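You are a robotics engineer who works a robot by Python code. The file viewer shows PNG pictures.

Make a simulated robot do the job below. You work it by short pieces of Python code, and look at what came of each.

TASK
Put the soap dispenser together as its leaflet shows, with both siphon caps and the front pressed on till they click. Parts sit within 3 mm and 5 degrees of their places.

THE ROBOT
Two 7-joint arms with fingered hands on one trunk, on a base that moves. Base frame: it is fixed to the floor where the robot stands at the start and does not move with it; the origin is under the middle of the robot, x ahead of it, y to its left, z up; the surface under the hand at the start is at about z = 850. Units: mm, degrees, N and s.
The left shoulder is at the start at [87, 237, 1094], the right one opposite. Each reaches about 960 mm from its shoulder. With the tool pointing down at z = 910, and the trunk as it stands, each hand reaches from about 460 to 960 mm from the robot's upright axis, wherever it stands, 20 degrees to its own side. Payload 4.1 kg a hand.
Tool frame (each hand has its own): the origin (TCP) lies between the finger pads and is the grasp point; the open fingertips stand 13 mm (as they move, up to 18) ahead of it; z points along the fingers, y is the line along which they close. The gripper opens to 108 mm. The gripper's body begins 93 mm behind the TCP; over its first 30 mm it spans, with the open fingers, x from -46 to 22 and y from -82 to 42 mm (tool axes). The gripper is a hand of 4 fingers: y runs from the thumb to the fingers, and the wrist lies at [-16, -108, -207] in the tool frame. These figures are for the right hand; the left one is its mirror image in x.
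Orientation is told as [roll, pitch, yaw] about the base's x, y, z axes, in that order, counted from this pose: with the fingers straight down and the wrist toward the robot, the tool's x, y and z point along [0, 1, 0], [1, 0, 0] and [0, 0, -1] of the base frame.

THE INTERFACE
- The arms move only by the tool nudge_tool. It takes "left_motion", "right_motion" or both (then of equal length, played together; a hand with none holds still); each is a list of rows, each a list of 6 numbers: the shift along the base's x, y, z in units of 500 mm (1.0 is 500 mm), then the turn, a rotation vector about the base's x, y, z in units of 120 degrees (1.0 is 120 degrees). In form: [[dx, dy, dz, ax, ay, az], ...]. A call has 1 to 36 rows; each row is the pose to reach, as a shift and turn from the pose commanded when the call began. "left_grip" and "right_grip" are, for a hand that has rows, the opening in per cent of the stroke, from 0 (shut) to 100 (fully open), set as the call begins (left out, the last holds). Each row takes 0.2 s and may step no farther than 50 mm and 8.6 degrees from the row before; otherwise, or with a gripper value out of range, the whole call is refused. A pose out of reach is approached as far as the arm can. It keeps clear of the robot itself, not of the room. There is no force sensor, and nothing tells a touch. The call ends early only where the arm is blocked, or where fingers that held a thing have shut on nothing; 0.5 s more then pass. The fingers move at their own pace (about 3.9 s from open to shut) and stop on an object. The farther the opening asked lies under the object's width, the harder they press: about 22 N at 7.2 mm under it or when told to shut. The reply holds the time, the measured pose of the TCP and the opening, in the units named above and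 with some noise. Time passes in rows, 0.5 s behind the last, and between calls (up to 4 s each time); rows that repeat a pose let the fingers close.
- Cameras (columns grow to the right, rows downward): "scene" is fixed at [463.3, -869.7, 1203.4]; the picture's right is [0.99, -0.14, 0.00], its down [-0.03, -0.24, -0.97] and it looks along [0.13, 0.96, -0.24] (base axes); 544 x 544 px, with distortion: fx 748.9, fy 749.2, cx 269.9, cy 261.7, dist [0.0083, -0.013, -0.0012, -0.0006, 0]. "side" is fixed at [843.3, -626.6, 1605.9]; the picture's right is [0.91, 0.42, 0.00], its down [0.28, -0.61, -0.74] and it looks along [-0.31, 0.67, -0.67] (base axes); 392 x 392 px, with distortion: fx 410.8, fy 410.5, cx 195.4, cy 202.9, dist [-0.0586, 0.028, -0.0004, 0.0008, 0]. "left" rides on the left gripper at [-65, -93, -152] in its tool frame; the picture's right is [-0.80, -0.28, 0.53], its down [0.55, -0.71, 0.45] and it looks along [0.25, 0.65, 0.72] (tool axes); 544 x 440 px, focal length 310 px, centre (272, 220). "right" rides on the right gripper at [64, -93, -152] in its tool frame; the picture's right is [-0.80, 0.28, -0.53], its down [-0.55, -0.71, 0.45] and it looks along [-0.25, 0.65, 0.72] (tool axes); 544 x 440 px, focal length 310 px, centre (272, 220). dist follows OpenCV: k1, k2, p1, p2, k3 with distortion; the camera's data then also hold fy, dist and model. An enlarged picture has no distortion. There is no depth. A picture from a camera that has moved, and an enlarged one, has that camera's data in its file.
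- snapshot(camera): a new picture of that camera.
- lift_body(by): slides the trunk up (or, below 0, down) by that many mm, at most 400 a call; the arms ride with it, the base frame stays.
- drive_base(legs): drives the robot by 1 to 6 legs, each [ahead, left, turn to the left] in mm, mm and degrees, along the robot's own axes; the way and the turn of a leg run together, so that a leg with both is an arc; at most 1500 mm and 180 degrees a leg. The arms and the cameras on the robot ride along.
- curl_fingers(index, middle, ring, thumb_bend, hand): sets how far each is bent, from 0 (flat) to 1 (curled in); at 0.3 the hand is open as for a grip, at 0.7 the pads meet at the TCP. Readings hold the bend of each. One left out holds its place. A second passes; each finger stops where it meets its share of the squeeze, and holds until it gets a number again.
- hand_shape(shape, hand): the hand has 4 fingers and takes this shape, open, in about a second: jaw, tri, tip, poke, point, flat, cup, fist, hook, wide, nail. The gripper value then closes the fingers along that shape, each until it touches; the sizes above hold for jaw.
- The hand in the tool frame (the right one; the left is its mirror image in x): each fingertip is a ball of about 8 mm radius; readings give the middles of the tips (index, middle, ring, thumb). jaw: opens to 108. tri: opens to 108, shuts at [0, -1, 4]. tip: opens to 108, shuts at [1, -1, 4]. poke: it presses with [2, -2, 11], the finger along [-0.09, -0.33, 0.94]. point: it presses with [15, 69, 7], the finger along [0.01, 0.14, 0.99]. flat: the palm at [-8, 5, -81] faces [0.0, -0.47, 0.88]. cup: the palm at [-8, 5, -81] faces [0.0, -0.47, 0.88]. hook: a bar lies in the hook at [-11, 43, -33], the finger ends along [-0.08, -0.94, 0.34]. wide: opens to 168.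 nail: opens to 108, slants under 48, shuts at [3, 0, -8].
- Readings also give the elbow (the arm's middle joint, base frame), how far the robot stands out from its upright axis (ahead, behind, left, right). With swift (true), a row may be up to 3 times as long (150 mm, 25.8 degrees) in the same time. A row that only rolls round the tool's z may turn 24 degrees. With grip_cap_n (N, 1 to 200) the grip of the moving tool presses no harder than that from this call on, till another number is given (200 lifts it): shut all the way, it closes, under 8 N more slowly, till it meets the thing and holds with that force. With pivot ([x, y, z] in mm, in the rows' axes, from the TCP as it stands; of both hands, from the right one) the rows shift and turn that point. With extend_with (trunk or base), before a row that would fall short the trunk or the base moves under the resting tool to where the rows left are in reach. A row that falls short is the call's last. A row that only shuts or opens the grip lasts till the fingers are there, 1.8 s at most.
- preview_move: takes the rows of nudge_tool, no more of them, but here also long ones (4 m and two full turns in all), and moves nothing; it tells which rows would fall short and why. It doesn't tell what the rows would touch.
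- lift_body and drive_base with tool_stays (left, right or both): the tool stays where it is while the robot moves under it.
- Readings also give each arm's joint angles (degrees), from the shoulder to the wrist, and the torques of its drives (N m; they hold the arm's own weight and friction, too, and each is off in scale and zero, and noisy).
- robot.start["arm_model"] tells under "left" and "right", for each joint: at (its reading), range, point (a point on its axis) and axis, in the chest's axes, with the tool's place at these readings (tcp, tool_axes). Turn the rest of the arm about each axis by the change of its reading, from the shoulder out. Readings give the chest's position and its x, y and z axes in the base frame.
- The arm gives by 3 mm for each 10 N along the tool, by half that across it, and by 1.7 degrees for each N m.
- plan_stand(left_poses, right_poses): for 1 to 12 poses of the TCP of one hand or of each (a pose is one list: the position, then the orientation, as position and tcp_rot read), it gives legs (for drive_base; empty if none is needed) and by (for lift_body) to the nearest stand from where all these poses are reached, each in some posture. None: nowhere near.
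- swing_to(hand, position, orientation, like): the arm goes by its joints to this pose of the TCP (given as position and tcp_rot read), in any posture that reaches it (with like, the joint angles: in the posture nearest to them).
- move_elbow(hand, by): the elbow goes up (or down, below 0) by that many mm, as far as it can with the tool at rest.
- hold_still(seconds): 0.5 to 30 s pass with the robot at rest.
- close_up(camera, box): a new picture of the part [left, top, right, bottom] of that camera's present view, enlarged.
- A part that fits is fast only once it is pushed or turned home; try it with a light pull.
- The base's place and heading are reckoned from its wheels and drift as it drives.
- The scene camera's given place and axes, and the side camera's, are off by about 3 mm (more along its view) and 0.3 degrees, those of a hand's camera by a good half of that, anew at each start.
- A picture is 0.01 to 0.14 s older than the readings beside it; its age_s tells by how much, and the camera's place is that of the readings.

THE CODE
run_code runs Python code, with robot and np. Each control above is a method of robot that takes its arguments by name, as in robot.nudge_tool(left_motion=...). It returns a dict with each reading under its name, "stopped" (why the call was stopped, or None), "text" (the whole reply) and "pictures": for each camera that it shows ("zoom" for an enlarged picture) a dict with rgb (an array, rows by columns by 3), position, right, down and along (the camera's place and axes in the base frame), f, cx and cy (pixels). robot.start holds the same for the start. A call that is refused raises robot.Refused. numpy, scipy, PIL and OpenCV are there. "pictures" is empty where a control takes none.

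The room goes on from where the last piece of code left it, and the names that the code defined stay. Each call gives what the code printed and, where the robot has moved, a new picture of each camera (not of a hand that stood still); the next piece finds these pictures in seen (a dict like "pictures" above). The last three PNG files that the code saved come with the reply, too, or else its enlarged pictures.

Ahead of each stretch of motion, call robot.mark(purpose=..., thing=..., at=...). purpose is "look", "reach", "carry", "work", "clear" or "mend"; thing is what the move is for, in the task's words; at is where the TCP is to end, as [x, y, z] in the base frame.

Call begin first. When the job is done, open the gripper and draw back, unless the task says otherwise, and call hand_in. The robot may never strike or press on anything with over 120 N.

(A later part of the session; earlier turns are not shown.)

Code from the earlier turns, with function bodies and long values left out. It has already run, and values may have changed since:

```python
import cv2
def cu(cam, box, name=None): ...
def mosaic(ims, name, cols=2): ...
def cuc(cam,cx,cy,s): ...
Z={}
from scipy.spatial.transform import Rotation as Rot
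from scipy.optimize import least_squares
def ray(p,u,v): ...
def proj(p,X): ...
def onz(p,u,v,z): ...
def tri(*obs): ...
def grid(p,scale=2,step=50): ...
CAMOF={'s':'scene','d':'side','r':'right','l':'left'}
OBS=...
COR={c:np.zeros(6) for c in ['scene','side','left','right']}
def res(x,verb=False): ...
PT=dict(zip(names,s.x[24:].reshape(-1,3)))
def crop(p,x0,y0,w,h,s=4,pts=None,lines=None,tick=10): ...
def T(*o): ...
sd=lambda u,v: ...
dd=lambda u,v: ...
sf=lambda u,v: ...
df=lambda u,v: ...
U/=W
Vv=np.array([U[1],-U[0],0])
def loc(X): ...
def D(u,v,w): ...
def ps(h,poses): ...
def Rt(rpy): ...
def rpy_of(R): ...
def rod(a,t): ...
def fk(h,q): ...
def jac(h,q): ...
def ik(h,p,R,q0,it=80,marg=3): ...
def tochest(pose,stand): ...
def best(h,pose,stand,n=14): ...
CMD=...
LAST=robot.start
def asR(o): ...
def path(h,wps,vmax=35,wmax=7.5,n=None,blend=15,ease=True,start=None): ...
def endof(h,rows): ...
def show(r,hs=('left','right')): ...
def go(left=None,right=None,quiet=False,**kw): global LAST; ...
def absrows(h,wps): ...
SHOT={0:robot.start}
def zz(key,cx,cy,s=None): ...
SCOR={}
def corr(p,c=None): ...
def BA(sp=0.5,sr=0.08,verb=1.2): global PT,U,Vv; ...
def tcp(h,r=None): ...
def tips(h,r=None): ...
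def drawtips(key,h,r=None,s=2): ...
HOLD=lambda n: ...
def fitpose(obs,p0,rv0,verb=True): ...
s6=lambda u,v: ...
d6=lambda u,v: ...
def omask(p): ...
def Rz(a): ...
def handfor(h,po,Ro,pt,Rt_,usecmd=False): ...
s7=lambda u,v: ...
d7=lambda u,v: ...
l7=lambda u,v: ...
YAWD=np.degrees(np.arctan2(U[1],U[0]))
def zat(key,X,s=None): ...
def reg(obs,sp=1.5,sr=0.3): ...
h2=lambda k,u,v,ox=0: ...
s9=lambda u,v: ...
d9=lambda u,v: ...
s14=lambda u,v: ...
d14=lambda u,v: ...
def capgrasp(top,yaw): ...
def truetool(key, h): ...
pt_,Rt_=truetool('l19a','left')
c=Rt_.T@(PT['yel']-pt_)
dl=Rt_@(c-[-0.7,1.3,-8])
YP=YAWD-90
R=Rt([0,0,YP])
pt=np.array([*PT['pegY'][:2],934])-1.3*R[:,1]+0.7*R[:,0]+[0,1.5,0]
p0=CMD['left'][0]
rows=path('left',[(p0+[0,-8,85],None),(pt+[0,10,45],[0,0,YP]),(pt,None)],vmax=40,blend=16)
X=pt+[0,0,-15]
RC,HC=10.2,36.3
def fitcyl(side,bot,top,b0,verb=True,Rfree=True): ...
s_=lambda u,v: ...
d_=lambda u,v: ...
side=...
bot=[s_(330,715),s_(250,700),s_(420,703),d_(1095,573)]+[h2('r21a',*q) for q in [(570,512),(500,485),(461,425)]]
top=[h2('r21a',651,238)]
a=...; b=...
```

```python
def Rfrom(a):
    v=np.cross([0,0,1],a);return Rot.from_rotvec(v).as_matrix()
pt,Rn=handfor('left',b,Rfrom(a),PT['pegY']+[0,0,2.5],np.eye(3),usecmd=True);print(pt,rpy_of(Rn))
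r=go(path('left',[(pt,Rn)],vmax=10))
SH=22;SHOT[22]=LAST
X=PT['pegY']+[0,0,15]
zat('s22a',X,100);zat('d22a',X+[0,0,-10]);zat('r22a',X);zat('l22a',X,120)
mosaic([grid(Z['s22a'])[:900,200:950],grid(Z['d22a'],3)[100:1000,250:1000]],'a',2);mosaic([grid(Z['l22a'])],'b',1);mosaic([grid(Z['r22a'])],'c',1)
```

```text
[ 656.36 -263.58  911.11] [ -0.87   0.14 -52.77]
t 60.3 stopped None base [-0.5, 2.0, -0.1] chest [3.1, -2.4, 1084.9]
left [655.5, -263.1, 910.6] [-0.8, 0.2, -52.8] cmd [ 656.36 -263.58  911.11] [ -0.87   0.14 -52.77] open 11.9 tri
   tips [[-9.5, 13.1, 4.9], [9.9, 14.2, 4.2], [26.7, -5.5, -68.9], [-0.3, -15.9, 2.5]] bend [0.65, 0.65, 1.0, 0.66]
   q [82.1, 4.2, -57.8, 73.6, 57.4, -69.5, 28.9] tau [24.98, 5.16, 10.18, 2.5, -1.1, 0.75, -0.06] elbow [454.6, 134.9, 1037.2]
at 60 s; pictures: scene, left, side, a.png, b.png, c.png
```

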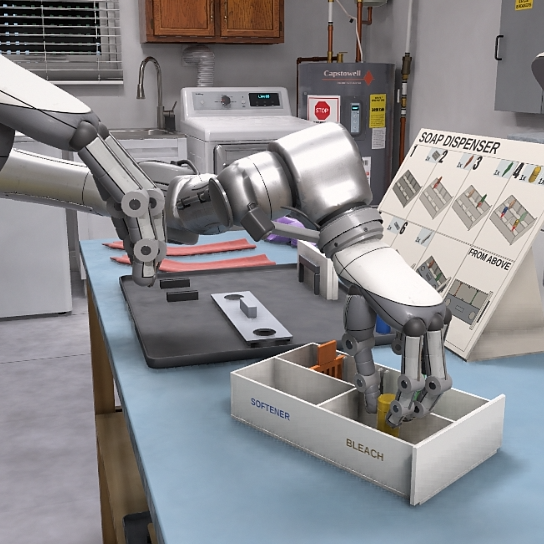

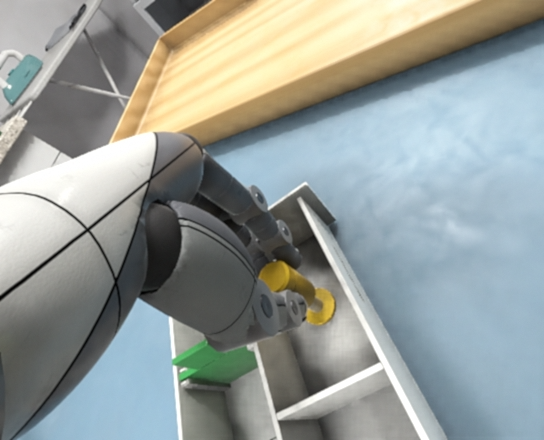

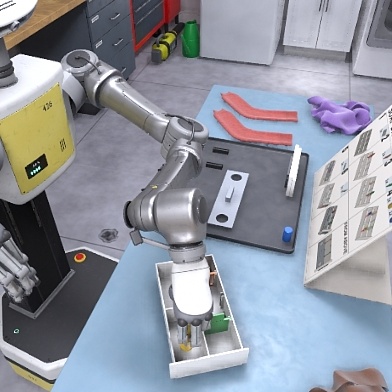

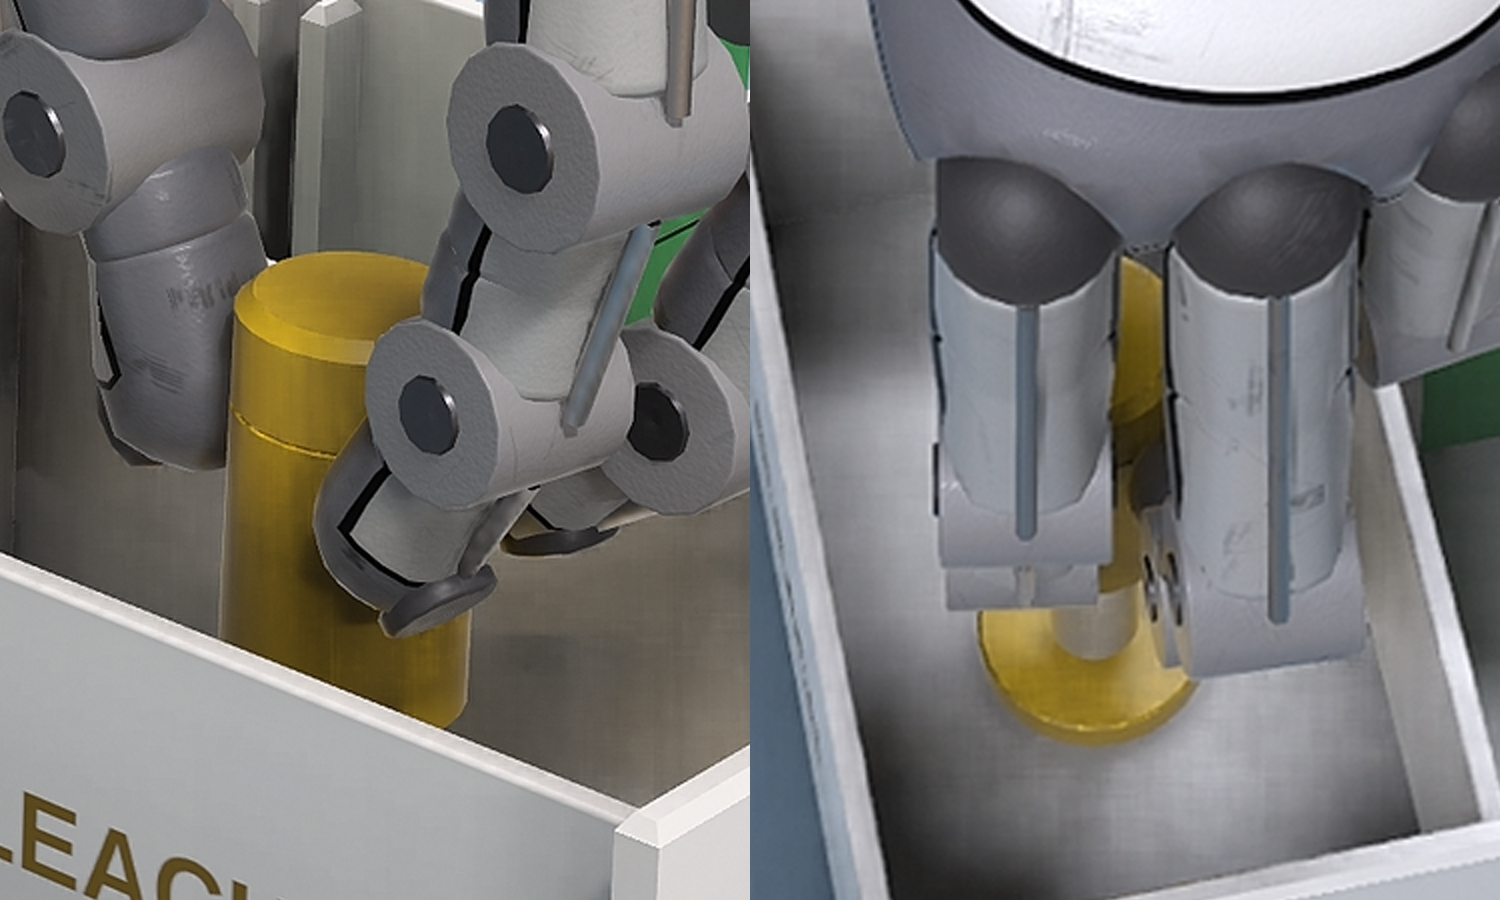

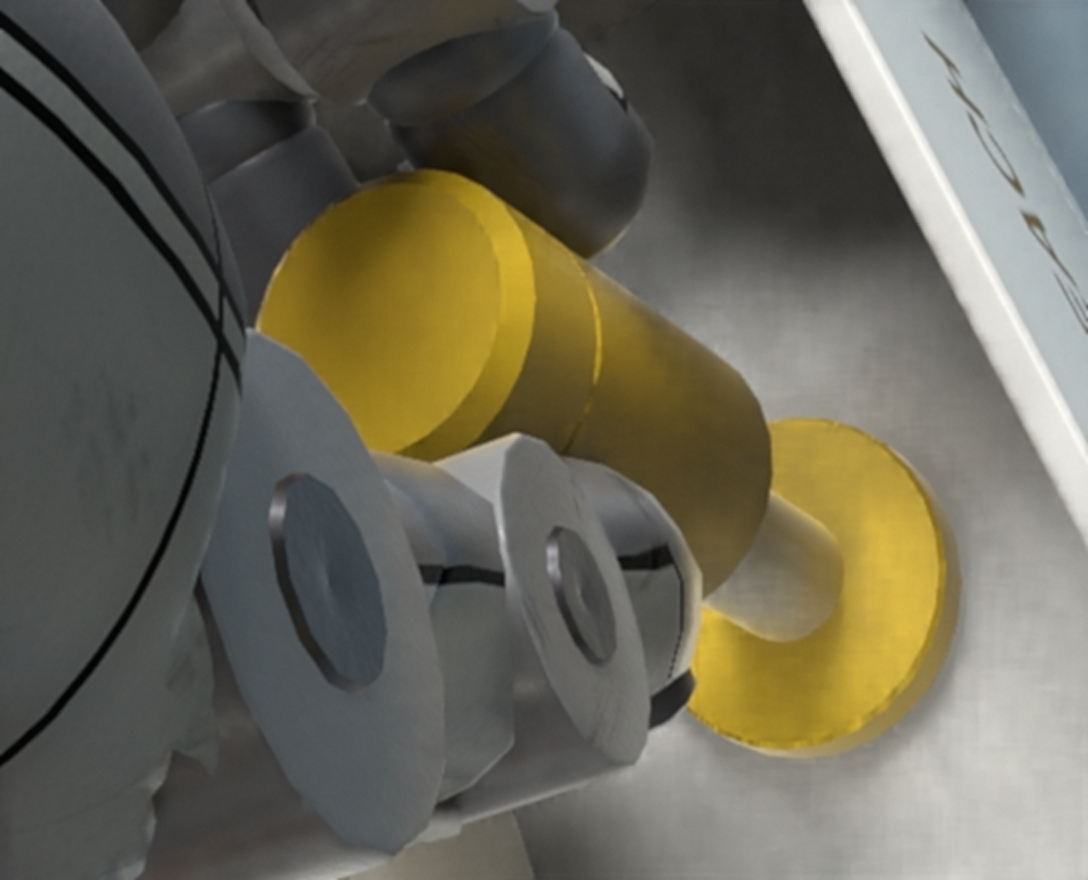

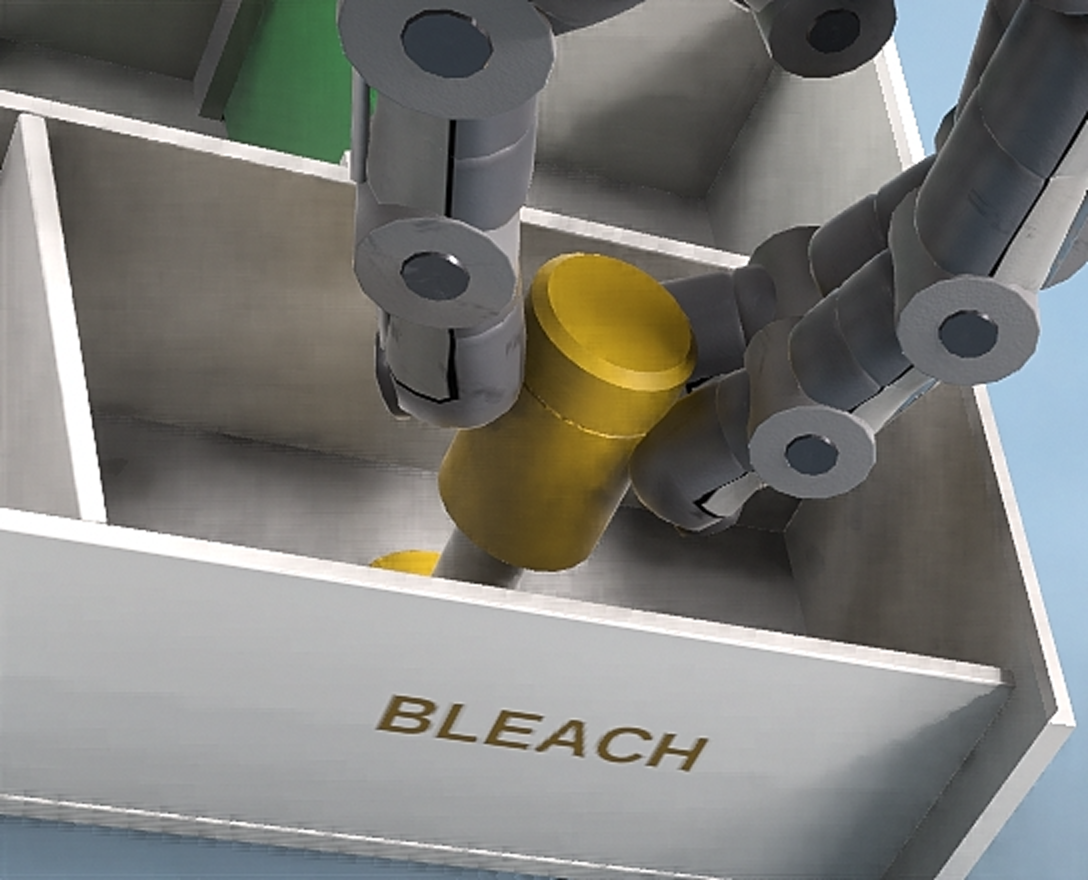

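```python
s_=lambda u,v:('s22a',(u+200)/2-.25,v/2-.25)
d_=lambda u,v:('d22a',(u-750+250)/3-.33,(v+100)/3-.33)
reg([('FLt',*h2('r22a',1076,722)),('pegY',*h2('r22a',510,515))],sp=0.7,sr=0.12)
side=[s_(233,320),s_(226,480),s_(219,630),s_(470,630),s_(467,700)]+[h2('r22a',*q) for q in [(444,462),(460,432),(630,482),(597,548)]]
bot=[s_(450,727),d_(1105,593)]+[h2('r22a',*q) for q in [(546,572),(478,546),(439,487)]]
top=[h2('r22a',619,312)]
b,a=fitcyl(side,bot,top,[655,-263,885])
dl=PT['pegY']-b;dl[2]=0;print(dl)
if np.linalg.norm(dl)<1.8:
    p0=CMD['left'][0]
    r=go(path('left',[(p0+dl+[0,0,-1],None),(p0+dl+[0,0,-24],None)],vmax=4.5,blend=0))
    SH=23;SHOT[23]=LAST
    X=PT['pegY']+[0,0,0]
    zat('s23a',X,100);zat('d23a',X);zat('r23a',X);zat('l23a',X,120)
    mosaic([Z['s23a'],Z['d23a'],Z['l23a'],Z['r23a']],'b',2)
```

```text
reg right 22 [-0.23  0.24 -0.03 -0.05 -0.07  0.05] res [-0.3  1.1  0.2 -0.9]
bottom [ 655.31 -264.41  884.64] [ 32.67 179.85 -18.2 ] tilt u,v [ 0.45 -0.1 ] R 10.419754253949009 res [-0.05  0.    0.09 -0.04 -0.02  0.11 -0.07 -0.11  0.14 -0.06  0.15 -0.09 -0.11  0.05  0.05  0.02  0.07  0.11]
[-0.16  0.69  0.  ]
t 62.4 stopped None base [-0.5, 2.0, -0.1] chest [2.9, -2.4, 1084.9]
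left [655.7, -261.5, 886.5] [-0.8, 0.2, -52.8] cmd [ 656.2  -262.89  887.11] [ -0.87   0.14 -52.77] open 12.4 tri
   tips [[-9.5, 13.1, 4.9], [9.9, 14.2, 4.2], [26.7, -5.5, -68.9], [-0.7, -15.0, 3.2]] bend [0.65, 0.65, 1.0, 0.65]
   q [79.9, 3.8, -59.0, 73.4, 55.7, -67.9, 28.9] tau [25.01, 4.26, 9.64, 2.37, -1.0, 0.57, -0.21] elbow [454.7, 140.2, 1022.4]
at 62 s; pictures: scene, left, side, b.png
```

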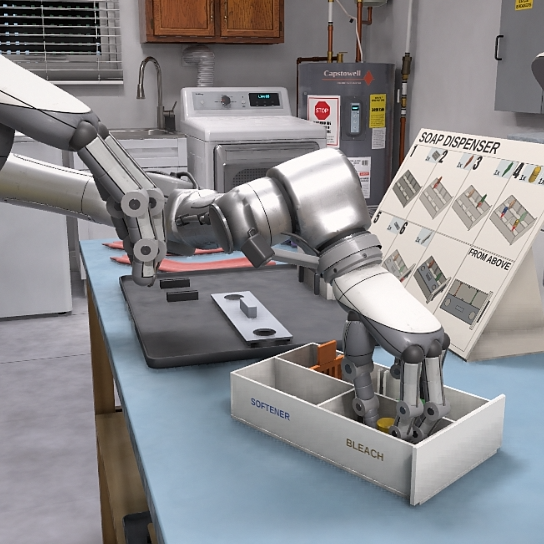

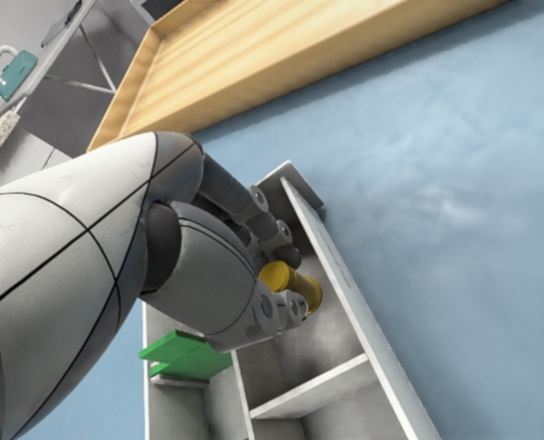

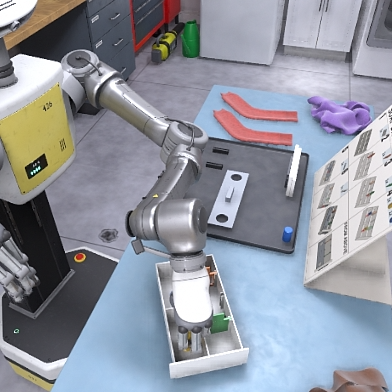

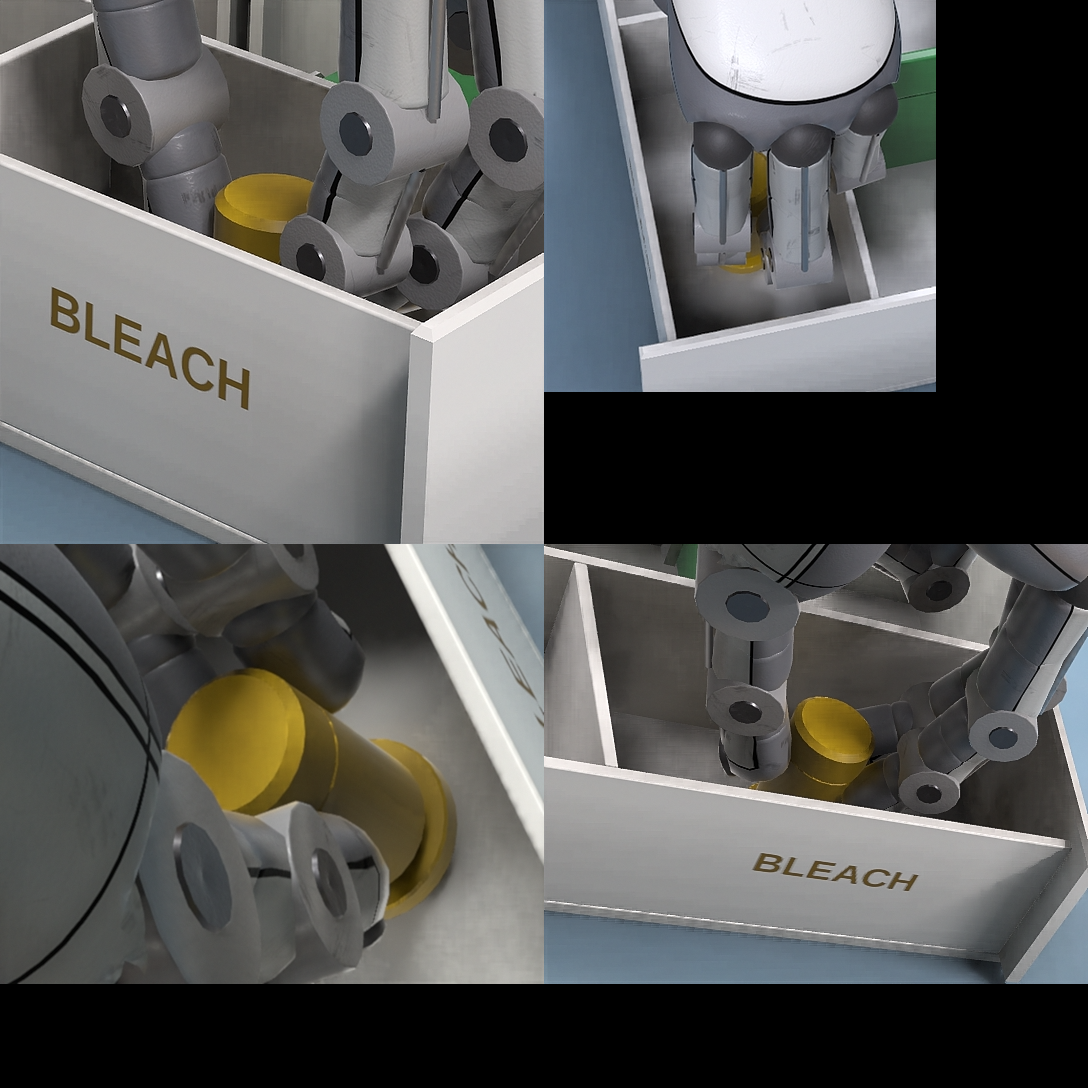

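```python
def onaxis(k,u,v,xy):
    o,d=ray(corr(Z[k]),u,v);t=((np.array(xy[:2])-o[:2])@d[:2])/(d[:2]@d[:2]);return loc(o+t*d)
def circ(c,r,a=(0,0,1),n=48):
    R=Rfrom(np.array(a,float));t=np.linspace(0,2*np.pi,n+1);return np.array(c)+(np.stack([np.cos(t),np.sin(t),0*t],1)*r)@R.T
def over(key,polys,s=2,col=(255,0,255)):
    p=corr(Z[key]);im=cv2.resize(p['rgb'],None,fx=s,fy=s,interpolation=cv2.INTER_CUBIC)
    for P_ in polys:
        q=(proj(p,P_)+0.5)*s-0.5
        cv2.polylines(im,[np.int32(np.round(q*16))],False,col,1,cv2.LINE_AA,4)
    return im
print(onaxis('s23a',270,198,PT['pegY']))
w=onaxis('s23a',270,198,PT['pegY'])[2]
c=np.array([*PT['pegY'][:2],PT['A'][2]+w])
mosaic([over('s23a',[circ(c,8.8),circ(c-[0,0,1.5],10.3)],4)[600:1100,750:1400]],'a',1)
print('disc',loc(T(('d_d1',134,260),('r_d3',364,151))[0]), onaxis('d21a',(1088-750+250)/3-.33,(749+100)/3-.33,PT['pegY']))
def wrench(h,r,r0):
    J,p,R,P=jac(h,r[h+'_joint angles']);J=J.copy();J[:3]/=1000
    dt=np.array(r[h+'_joint torques'])-np.array(r0[h+'_joint torques'])
    Wt=1/np.array([.5,.5,.35,.35,.07,.08,.04])
    F=np.linalg.lstsq((J[:3].T)*Wt[:,None],dt*Wt,rcond=None)[0];return F
print(wrench('left',SHOT[23],SHOT[22]),wrench('left',SHOT[11],SHOT[10]),wrench('left',SHOT[22],SHOT[21]))
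```

```text
[ 32.51 178.57  -6.43]
disc [ 32.89  59.55 -43.95] [ 33.19 179.24 -44.82]
[-0.23  0.44 -0.89] [ 0.39 -0.41 -3.59] [-0.1   0.03  0.47]
at 62 s; pictures: a.png
```

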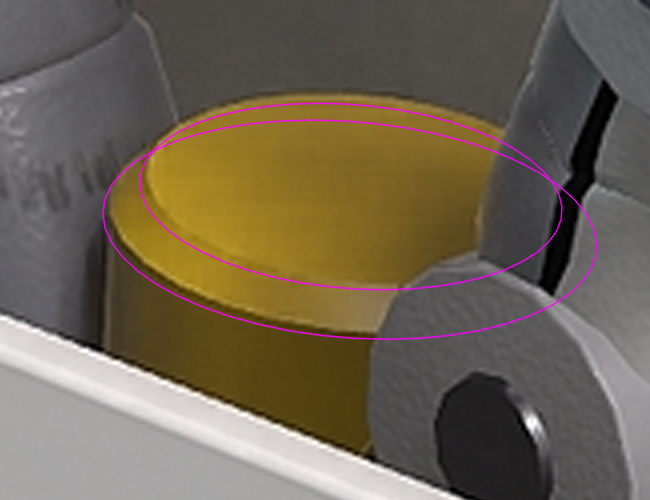

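```python
p0=CMD['left'][0]
robot.mark(purpose='work',thing='yellow siphon cap',at=[float(x) for x in p0+[0,0,-7]])
r=go(path('left',[(p0+[0,-0.5,-7],None)],n=4,ease=False),left_grip=0,grip_cap_n=11)
SH=24;SHOT[24]=LAST
print(wrench('left',SHOT[24],SHOT[22]))
zat('s24a',X,100);zat('r24a',X);zat('l24a',X,120)
mosaic([over('s24a',[circ(c,8.8),circ(c-[0,0,1.5],10.3)],4)[600:1100,750:1400],Z['l24a'],Z['r24a']],'b',3)
```

```text
t 63.7 stopped None base [-0.5, 2.0, -0.1] chest [2.2, -2.2, 1086.1]
left [656.1, -263.0, 883.7] [-0.8, 0.0, -52.9] cmd [ 656.2  -263.39  880.11] [ -0.87   0.14 -52.77] open 13.4 tri
   tips [[-9.2, 13.1, 3.2], [9.3, 12.6, 3.2], [27.5, -3.9, -71.3], [-0.7, -15.0, 3.2]] bend [0.66, 0.66, 1.0, 0.65]
   q [79.6, 3.6, -59.2, 73.2, 55.3, -67.5, 28.8] tau [20.35, 2.73, 6.72, 2.02, -0.11, 0.01, -0.13] elbow [454.5, 137.3, 1020.3]
[-0.96 -0.9  -8.58]
at 64 s; pictures: scene, side, b.png
```

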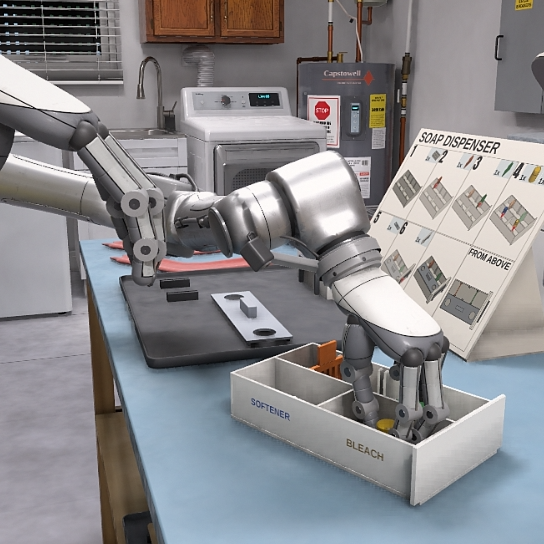

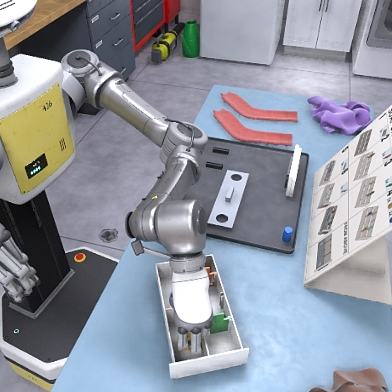

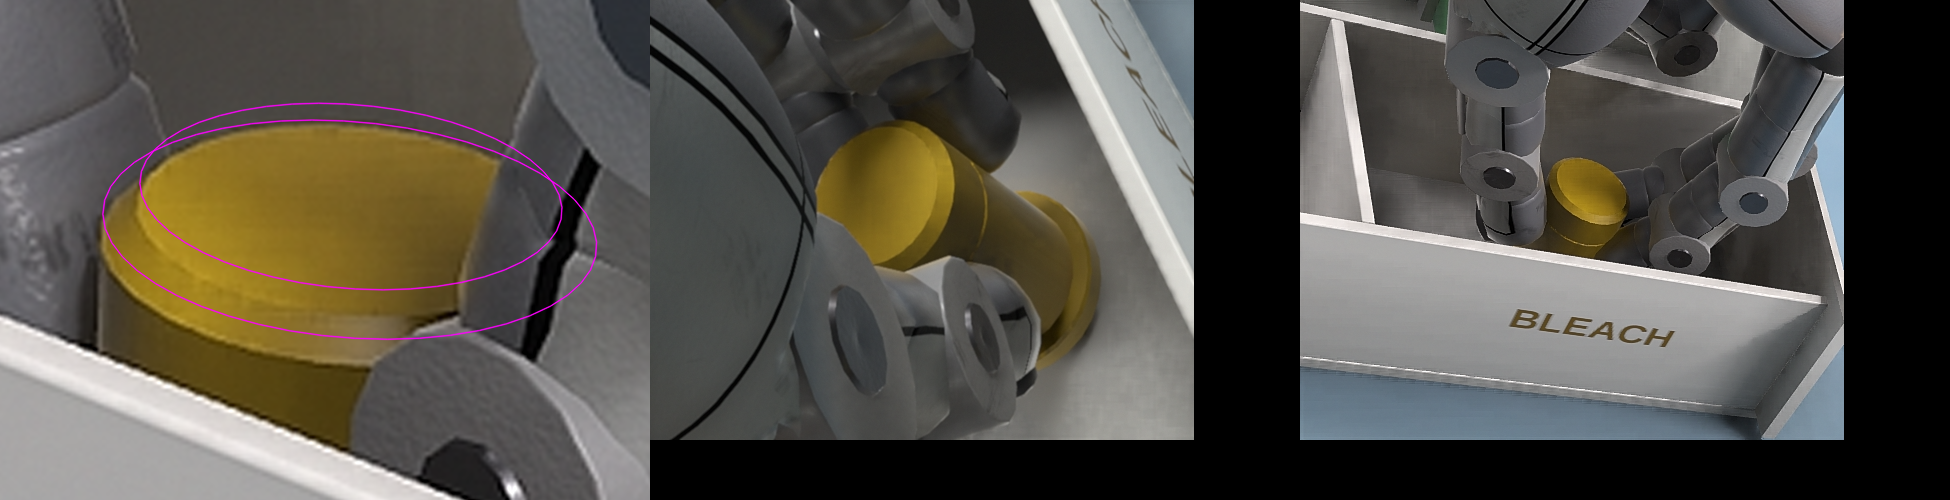

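```python
p1=CMD['left'][0]
r=go(path('left',[(p1+[0,0,-6],None)],n=3,ease=False),left_grip=0,grip_cap_n=16)
SH=25;SHOT[25]=LAST
print(wrench('left',SHOT[25],SHOT[22]))
zat('s25a',X,100);zat('r25a',X);zat('l25a',X+[0,0,-15])
mosaic([over('s25a',[circ(c,8.8),circ(c-[0,0,1.5],10.3)],4)[600:1100,750:1400],Z['r25a']],'b',2);mosaic([grid(Z['l25a'])],'c',1)
```

```text
t 64.8 stopped None base [-0.5, 2.0, -0.1] chest [1.8, -1.6, 1086.7]
left [654.7, -262.7, 882.1] [-0.6, -0.2, -52.9] cmd [ 656.2  -263.39  874.11] [ -0.87   0.14 -52.77] open 12.5 tri
   tips [[-9.9, 12.2, 4.5], [9.3, 12.6, 3.2], [27.5, -3.9, -71.3], [-0.7, -15.0, 3.2]] bend [0.67, 0.67, 1.0, 0.65]
   q [79.4, 3.5, -59.2, 72.9, 55.1, -67.2, 28.7] tau [15.78, 1.75, 3.33, 0.27, 0.58, -0.76, -0.32] elbow [451.4, 138.9, 1018.8]
[  0.24  -1.67 -17.89]
at 65 s; pictures: scene, side, b.png, c.png
```

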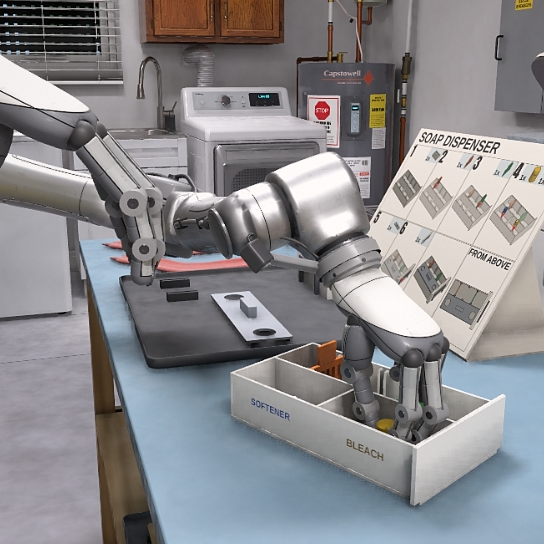

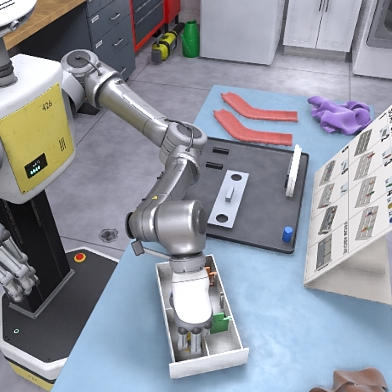

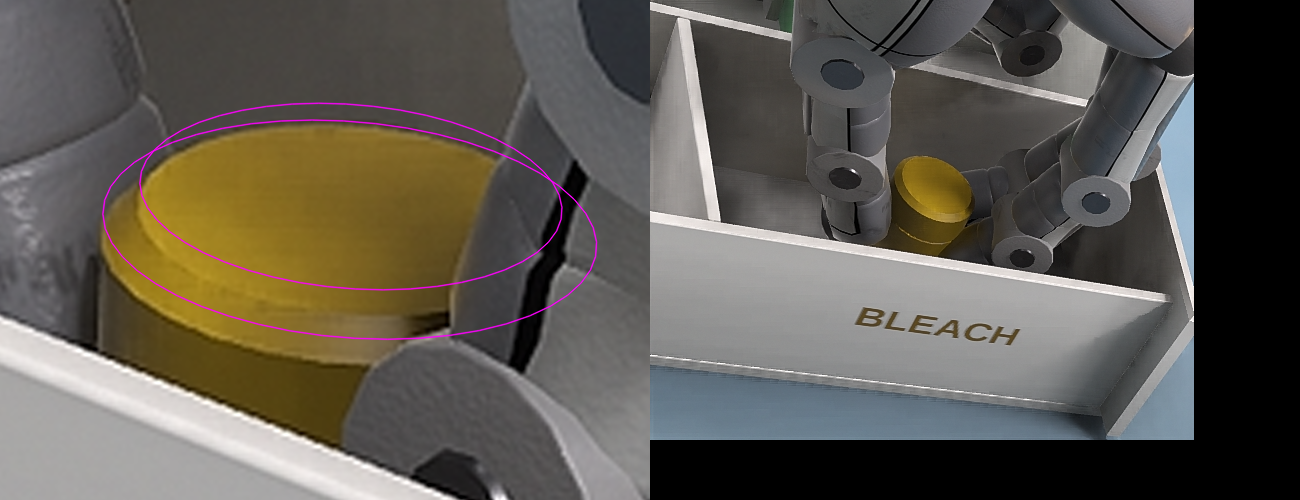

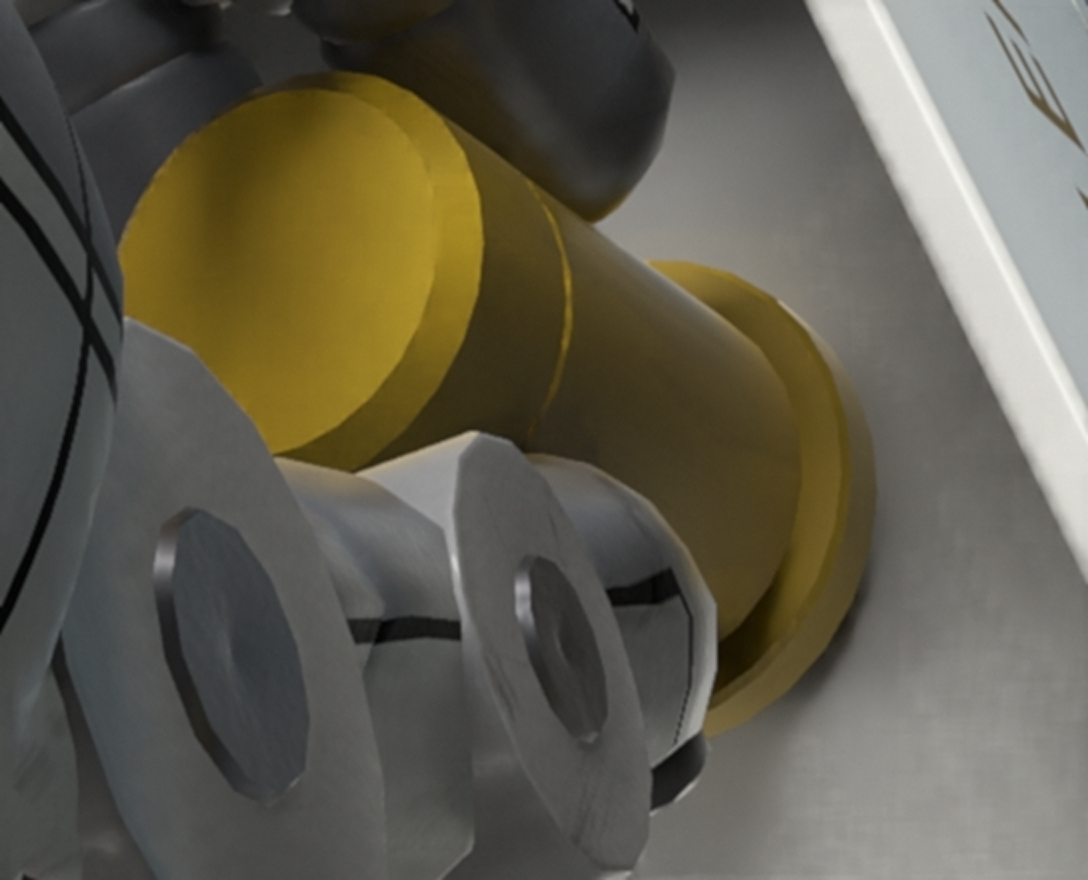

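```python
p1=CMD['left'][0]
robot.mark(purpose='work',thing='yellow siphon cap',at=[float(p1[0]),float(p1[1]),887.5])
r=go(path('left',[([p1[0],p1[1],887.5],None)],n=4,ease=False),left_grip=0,grip_cap_n=6)
SH=26;SHOT[26]=LAST
print(wrench('left',SHOT[26],SHOT[22]))
zat('s26a',X,100);zat('r26a',X);zat('l26a',X+[0,0,-15])
mosaic([over('s26a',[circ(c,8.8),circ(c-[0,0,1.5],10.3)],4)[600:1100,750:1400],Z['s25a'],Z['s26a']],'b',3);mosaic([grid(Z['l26a'])],'c',1)
```

```text
t 66.1 stopped None base [-0.5, 2.0, -0.1] chest [4.2, -2.4, 1085.3]
left [655.2, -261.6, 885.5] [-0.9, 0.3, -52.8] cmd [ 656.2  -263.39  887.5 ] [ -0.87   0.14 -52.77] open 12.1 tri
   tips [[-10.6, 13.4, 3.3], [9.2, 14.0, 4.2], [27.5, -3.9, -71.3], [-0.7, -15.0, 3.2]] bend [0.66, 0.65, 1.0, 0.65]
   q [79.7, 3.7, -58.9, 73.3, 55.5, -68.0, 28.8] tau [25.86, 4.16, 10.9, 3.53, -1.28, 0.99, -0.08] elbow [453.1, 140.2, 1024.5]
[-0.36 -0.24  2.13]
at 66 s; pictures: scene, side, b.png, c.png
```

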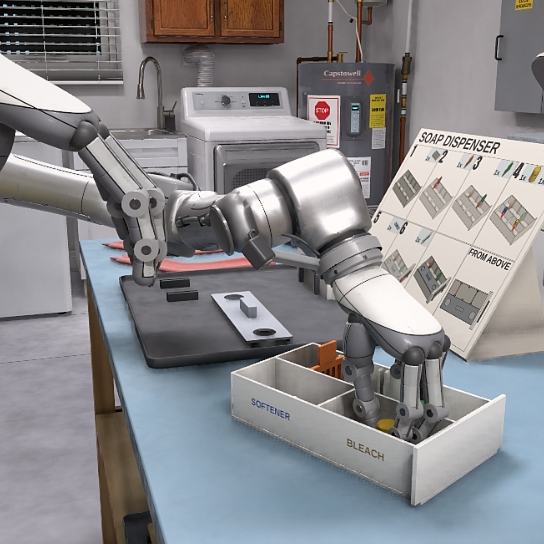

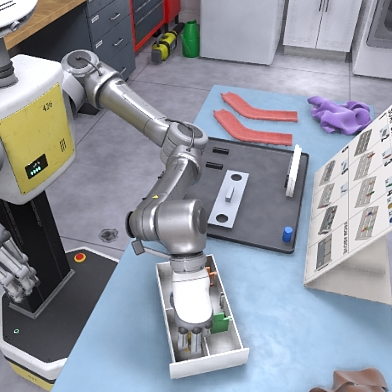

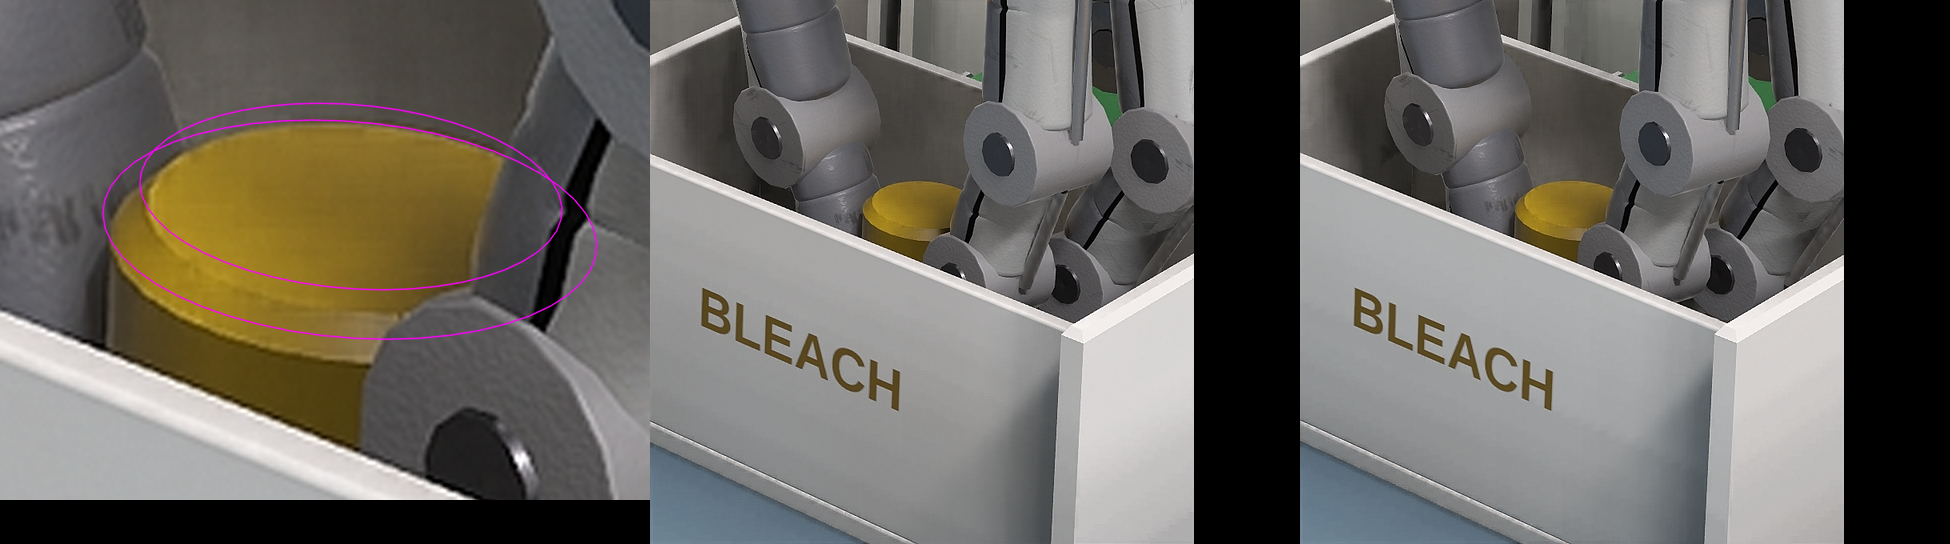

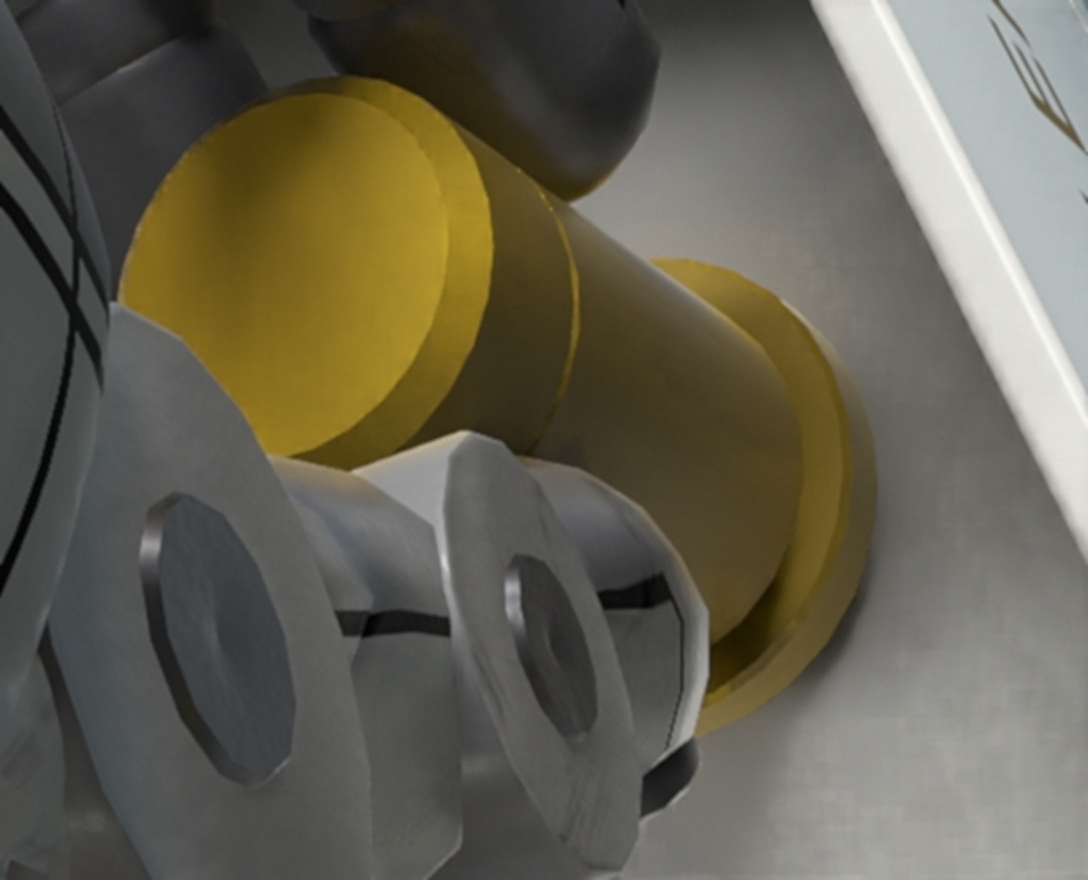

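```python
p0=CMD['left'][0]
robot.mark(purpose='clear',thing='yellow siphon cap',at=[float(x) for x in p0])
r=go(HOLD(1),left_grip=23,quiet=True)
g=capgrasp(PT['blue'],-70)+[0,3.5,0];print(g)
robot.mark(purpose='reach',thing='blue siphon cap',at=[float(x) for x in g])
r=go(path('left',[(p0+[0,0,40],None)],n=2,ease=False),quiet=True)
rows=path('left',[(p0+[0,0,80],None),(g+[0,0,75],[0,0,-70]),(g,None)],vmax=42,blend=14)
print((np.array(rows)[:,:3]*500+CMD['left'][0]).round())
r=go(rows,left_grip=34)
SH=27;SHOT[27]=LAST
X=PT['blue']+[0,0,-10]
zat('s27a',X,92);zat('d27a',PT['pegY']);zat('l27a',X,120);zat('r27a',PT['pegY'])
mosaic([Z['s27a'],Z['d27a'],Z['l27a'],Z['r27a']],'b',2)
```

```text
[755.6  103.04 882.97]
[[ 656. -263.  942.]
 [ 658. -256.  963.]
 [ 668. -221.  966.]
 [ 678. -181.  965.]
 [ 689. -142.  964.]
 [ 700. -103.  963.]
 [ 710.  -63.  962.]
 [ 721.  -24.  961.]
 [ 732.   15.  960.]
 [ 742.   55.  959.]
 [ 753.   92.  956.]
 [ 756.  103.  927.]
 [ 756.  103.  897.]
 [ 756.  103.  883.]]
t 71.7 stopped None base [-0.5, 2.0, -0.1] chest [3.7, -2.1, 1085.7]
left [754.3, 101.4, 881.9] [-0.2, 0.3, -69.8] cmd [755.6  103.04 882.97] [  0.   0. -70.] open 33.0 tri
   tips [[-9.2, 25.8, 4.1], [8.7, 25.4, 4.0], [27.6, -7.0, -60.1], [1.3, -26.9, 3.6]] bend [0.56, 0.56, 0.95, 0.57]
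   q [66.8, 36.5, -42.0, 78.0, 84.4, -74.8, -24.0] tau [27.19, 7.95, 10.2, 3.46, -0.46, 0.78, -0.1] elbow [438.4, 372.8, 1011.9]
at 72 s; pictures: scene, left, side, b.png
```

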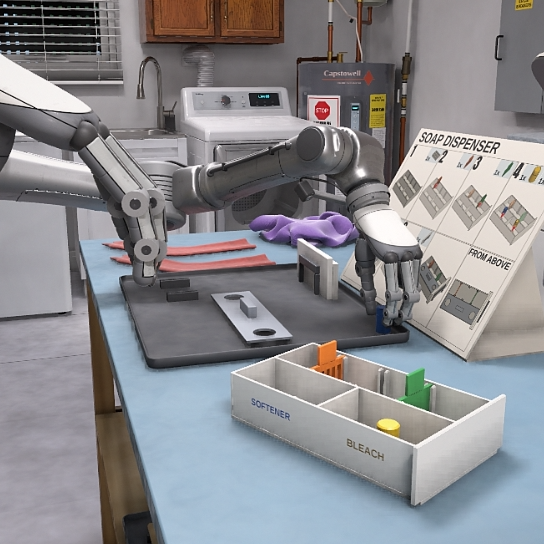

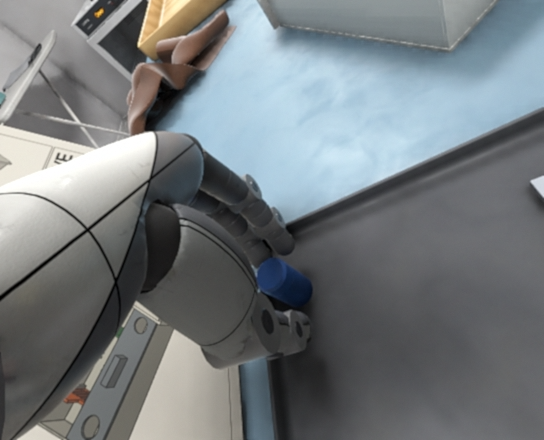

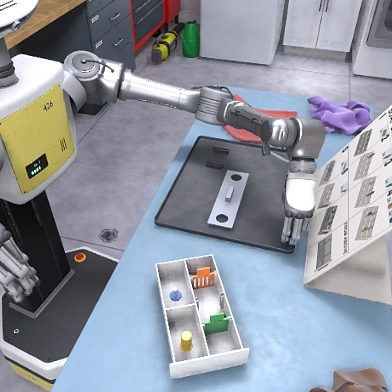

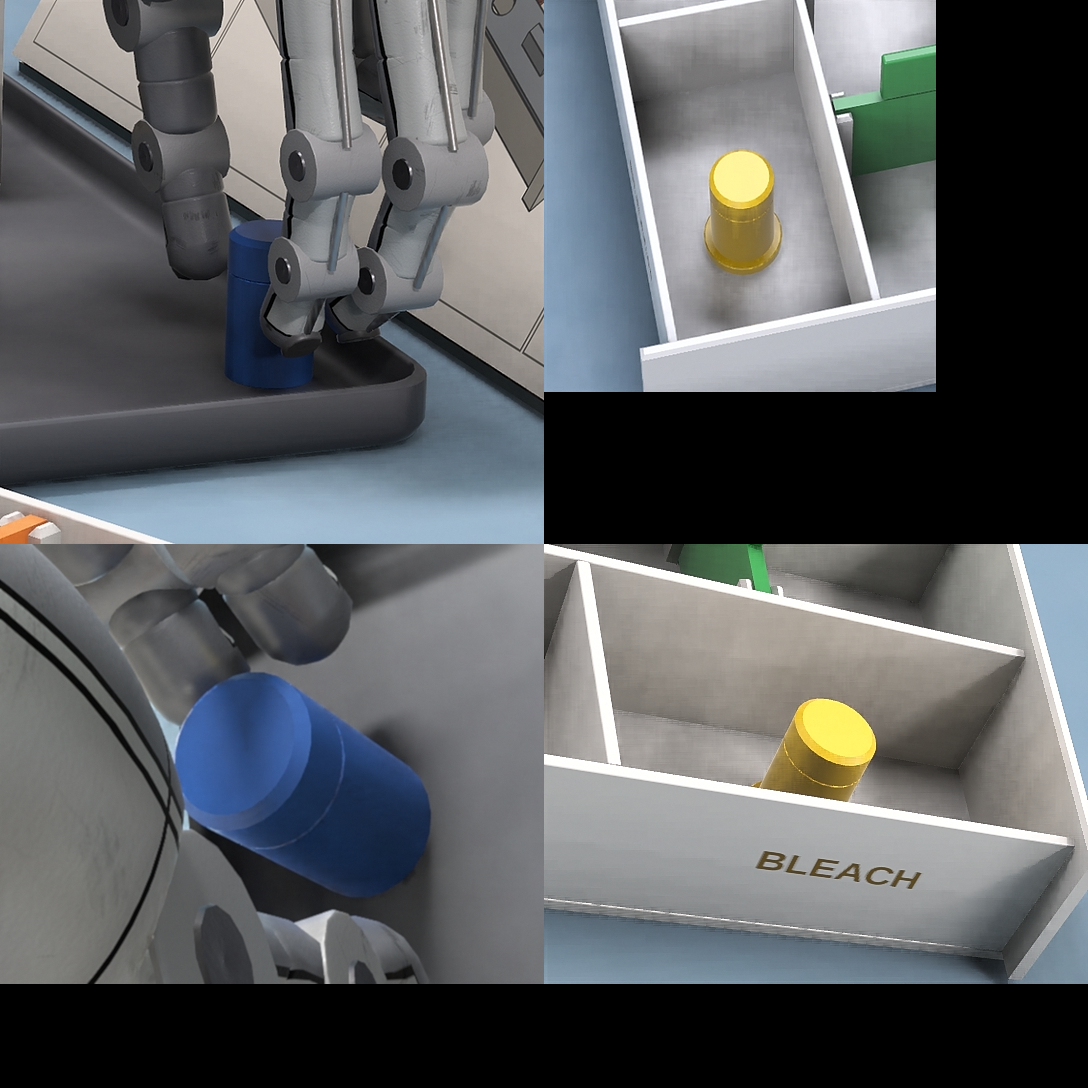

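```python
X1=onz(corr(Z['l27a']),236,200,891);p,R=tcp('left');c=R.T@(X1-p);print(X1,c)
DN=['A','B','Ab','FLb','FRb','FLt','FRt','pegB','pegY']
DLOC={n:loc(PT[n]) for n in DN};PT0={n:PT[n].copy() for n in PT};YAWD0=YAWD
BOX={'s_d1':(262,385,90),'s_d2':(335,375,90),'s_d3':(430,465,90),'s_d4':(470,420,90),'d_d1':(186,284,66),'d_d3':(190,352,66),'d_d4':(225,345,66)}
def gray(p): return cv2.GaussianBlur(cv2.cvtColor(p['rgb'],cv2.COLOR_RGB2GRAY).astype(np.float32),(0,0),0.8)
def track(p0,p1,u,v,h=14,sr=60):
    a,b=gray(p0),gray(p1);u,v=int(u),int(v)
    t=a[max(v-h,0):v+h+1,max(u-h,0):u+h+1];x0,y0=max(u-h-sr,0),max(v-h-sr,0)
    m=cv2.matchTemplate(b[y0:v+h+sr,x0:u+h+sr],t,cv2.TM_CCOEFF_NORMED);_,sc,_,(i,j)=cv2.minMaxLoc(m)
    fx=fy=0
    if 0<i<m.shape[1]-1: fx=(m[j,i-1]-m[j,i+1])/(2*(m[j,i-1]-2*m[j,i]+m[j,i+1]))
    if 0<j<m.shape[0]-1: fy=(m[j-1,i]-m[j+1,i])/(2*(m[j-1,i]-2*m[j,i]+m[j+1,i]))
    return np.array([i+fx+x0-max(u-h,0),j+fy+y0-max(v-h,0)]),sc
def update_drawer():
    global U,Vv,YAWD
    N={k:cuc(CAMOF[k[0]],*b) for k,b in BOX.items()};ob=[]
    for n in DN[:7]:
        for k,u,v in OBS[n]:
            if k in BOX:
                d,sc=track(Z[k],N[k],u,v)
                if sc>0.93: ob.append((n,k,proj(corr(Z[k]),PT0[n])[0]+d))
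                print(n,k,d,round(sc,2),end='; ')
    def pts(x):
        a=np.radians(x[2]);u=np.array([np.cos(a),np.sin(a),0]);v=np.array([u[1],-u[0],0])
        return {n:np.array([x[0],x[1],PT0['A'][2]])+l[0]*u+l[1]*v+[0,0,l[2]] for n,l in DLOC.items()},u,v
    f=lambda x:np.concatenate([proj(corr(Z[k]),pts(x)[0][n])[0]-q for n,k,q in ob])
    s=least_squares(f,[*PT0['A'][:2],YAWD0],loss='soft_l1');P,U,Vv=pts(s.x);PT.update(P);YAWD=s.x[2]
    print('\ndrawer',s.x,'shift',s.x-[*PT0['A'][:2],YAWD0],'rms',np.sqrt((s.fun**2).mean()),len(ob))
update_drawer()
if abs(c[0]+0.7)<1.6 and abs(c[1]-1.0)<2.2:
    r=go(HOLD(1),left_grip=0,grip_cap_n=5)
    SH=28;SHOT[28]=LAST
    zat('s28a',X,92);zat('d28a',X);zat('l28a',X,120)
    mosaic([Z['s28a'],Z['d28a'],Z['l28a']],'b',3)
```

```text
[754.54  98.29 891.  ] [-0.88  2.95 -9.11]
A s_d1 [1.72 0.84] 0.99; A d_d1 [0.12 1.07] 1.0; B s_d2 [0.82 0.23] 0.99; B d_d1 [0.06 0.45] 0.97; Ab s_d1 [1.49 0.52] 0.99; FLb s_d3 [4.98 0.27] 0.99; FLb d_d3 [1.32 1.12] 0.97; FRb s_d4 [ 3.07 -0.19] 0.98; FRb d_d4 [0.74 0.75] 0.99; FLt s_d3 [4.6 0.5] 0.99; FLt d_d3 [1.33 1.54] 0.98; FRt s_d4 [ 2.86 -0.14] 1.0; FRt d_d4 [1.42 0.76] 0.98; 
drawer [ 520.76 -141.4    37.32] shift [ 0.28 -0.43  0.09] rms 0.21159131532752468 13
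t 73.2 stopped None base [-0.5, 2.0, -0.1] chest [3.6, -2.1, 1085.7]
left [754.7, 101.5, 881.9] [-0.2, 0.3, -69.8] cmd [755.6  103.04 882.97] [  0.   0. -70.] open 12.7 tri
   tips [[-8.8, 13.9, 5.2], [9.4, 15.3, 4.4], [26.3, -7.3, -63.4], [0.4, -16.4, 3.2]] bend [0.64, 0.65, 0.98, 0.65]
   q [66.8, 36.4, -42.0, 77.9, 84.4, -74.8, -24.1] tau [27.53, 7.78, 10.13, 3.38, -0.41, 0.67, -0.12] elbow [438.2, 372.3, 1011.7]
at 73 s; pictures: scene, left, side, b.png
```

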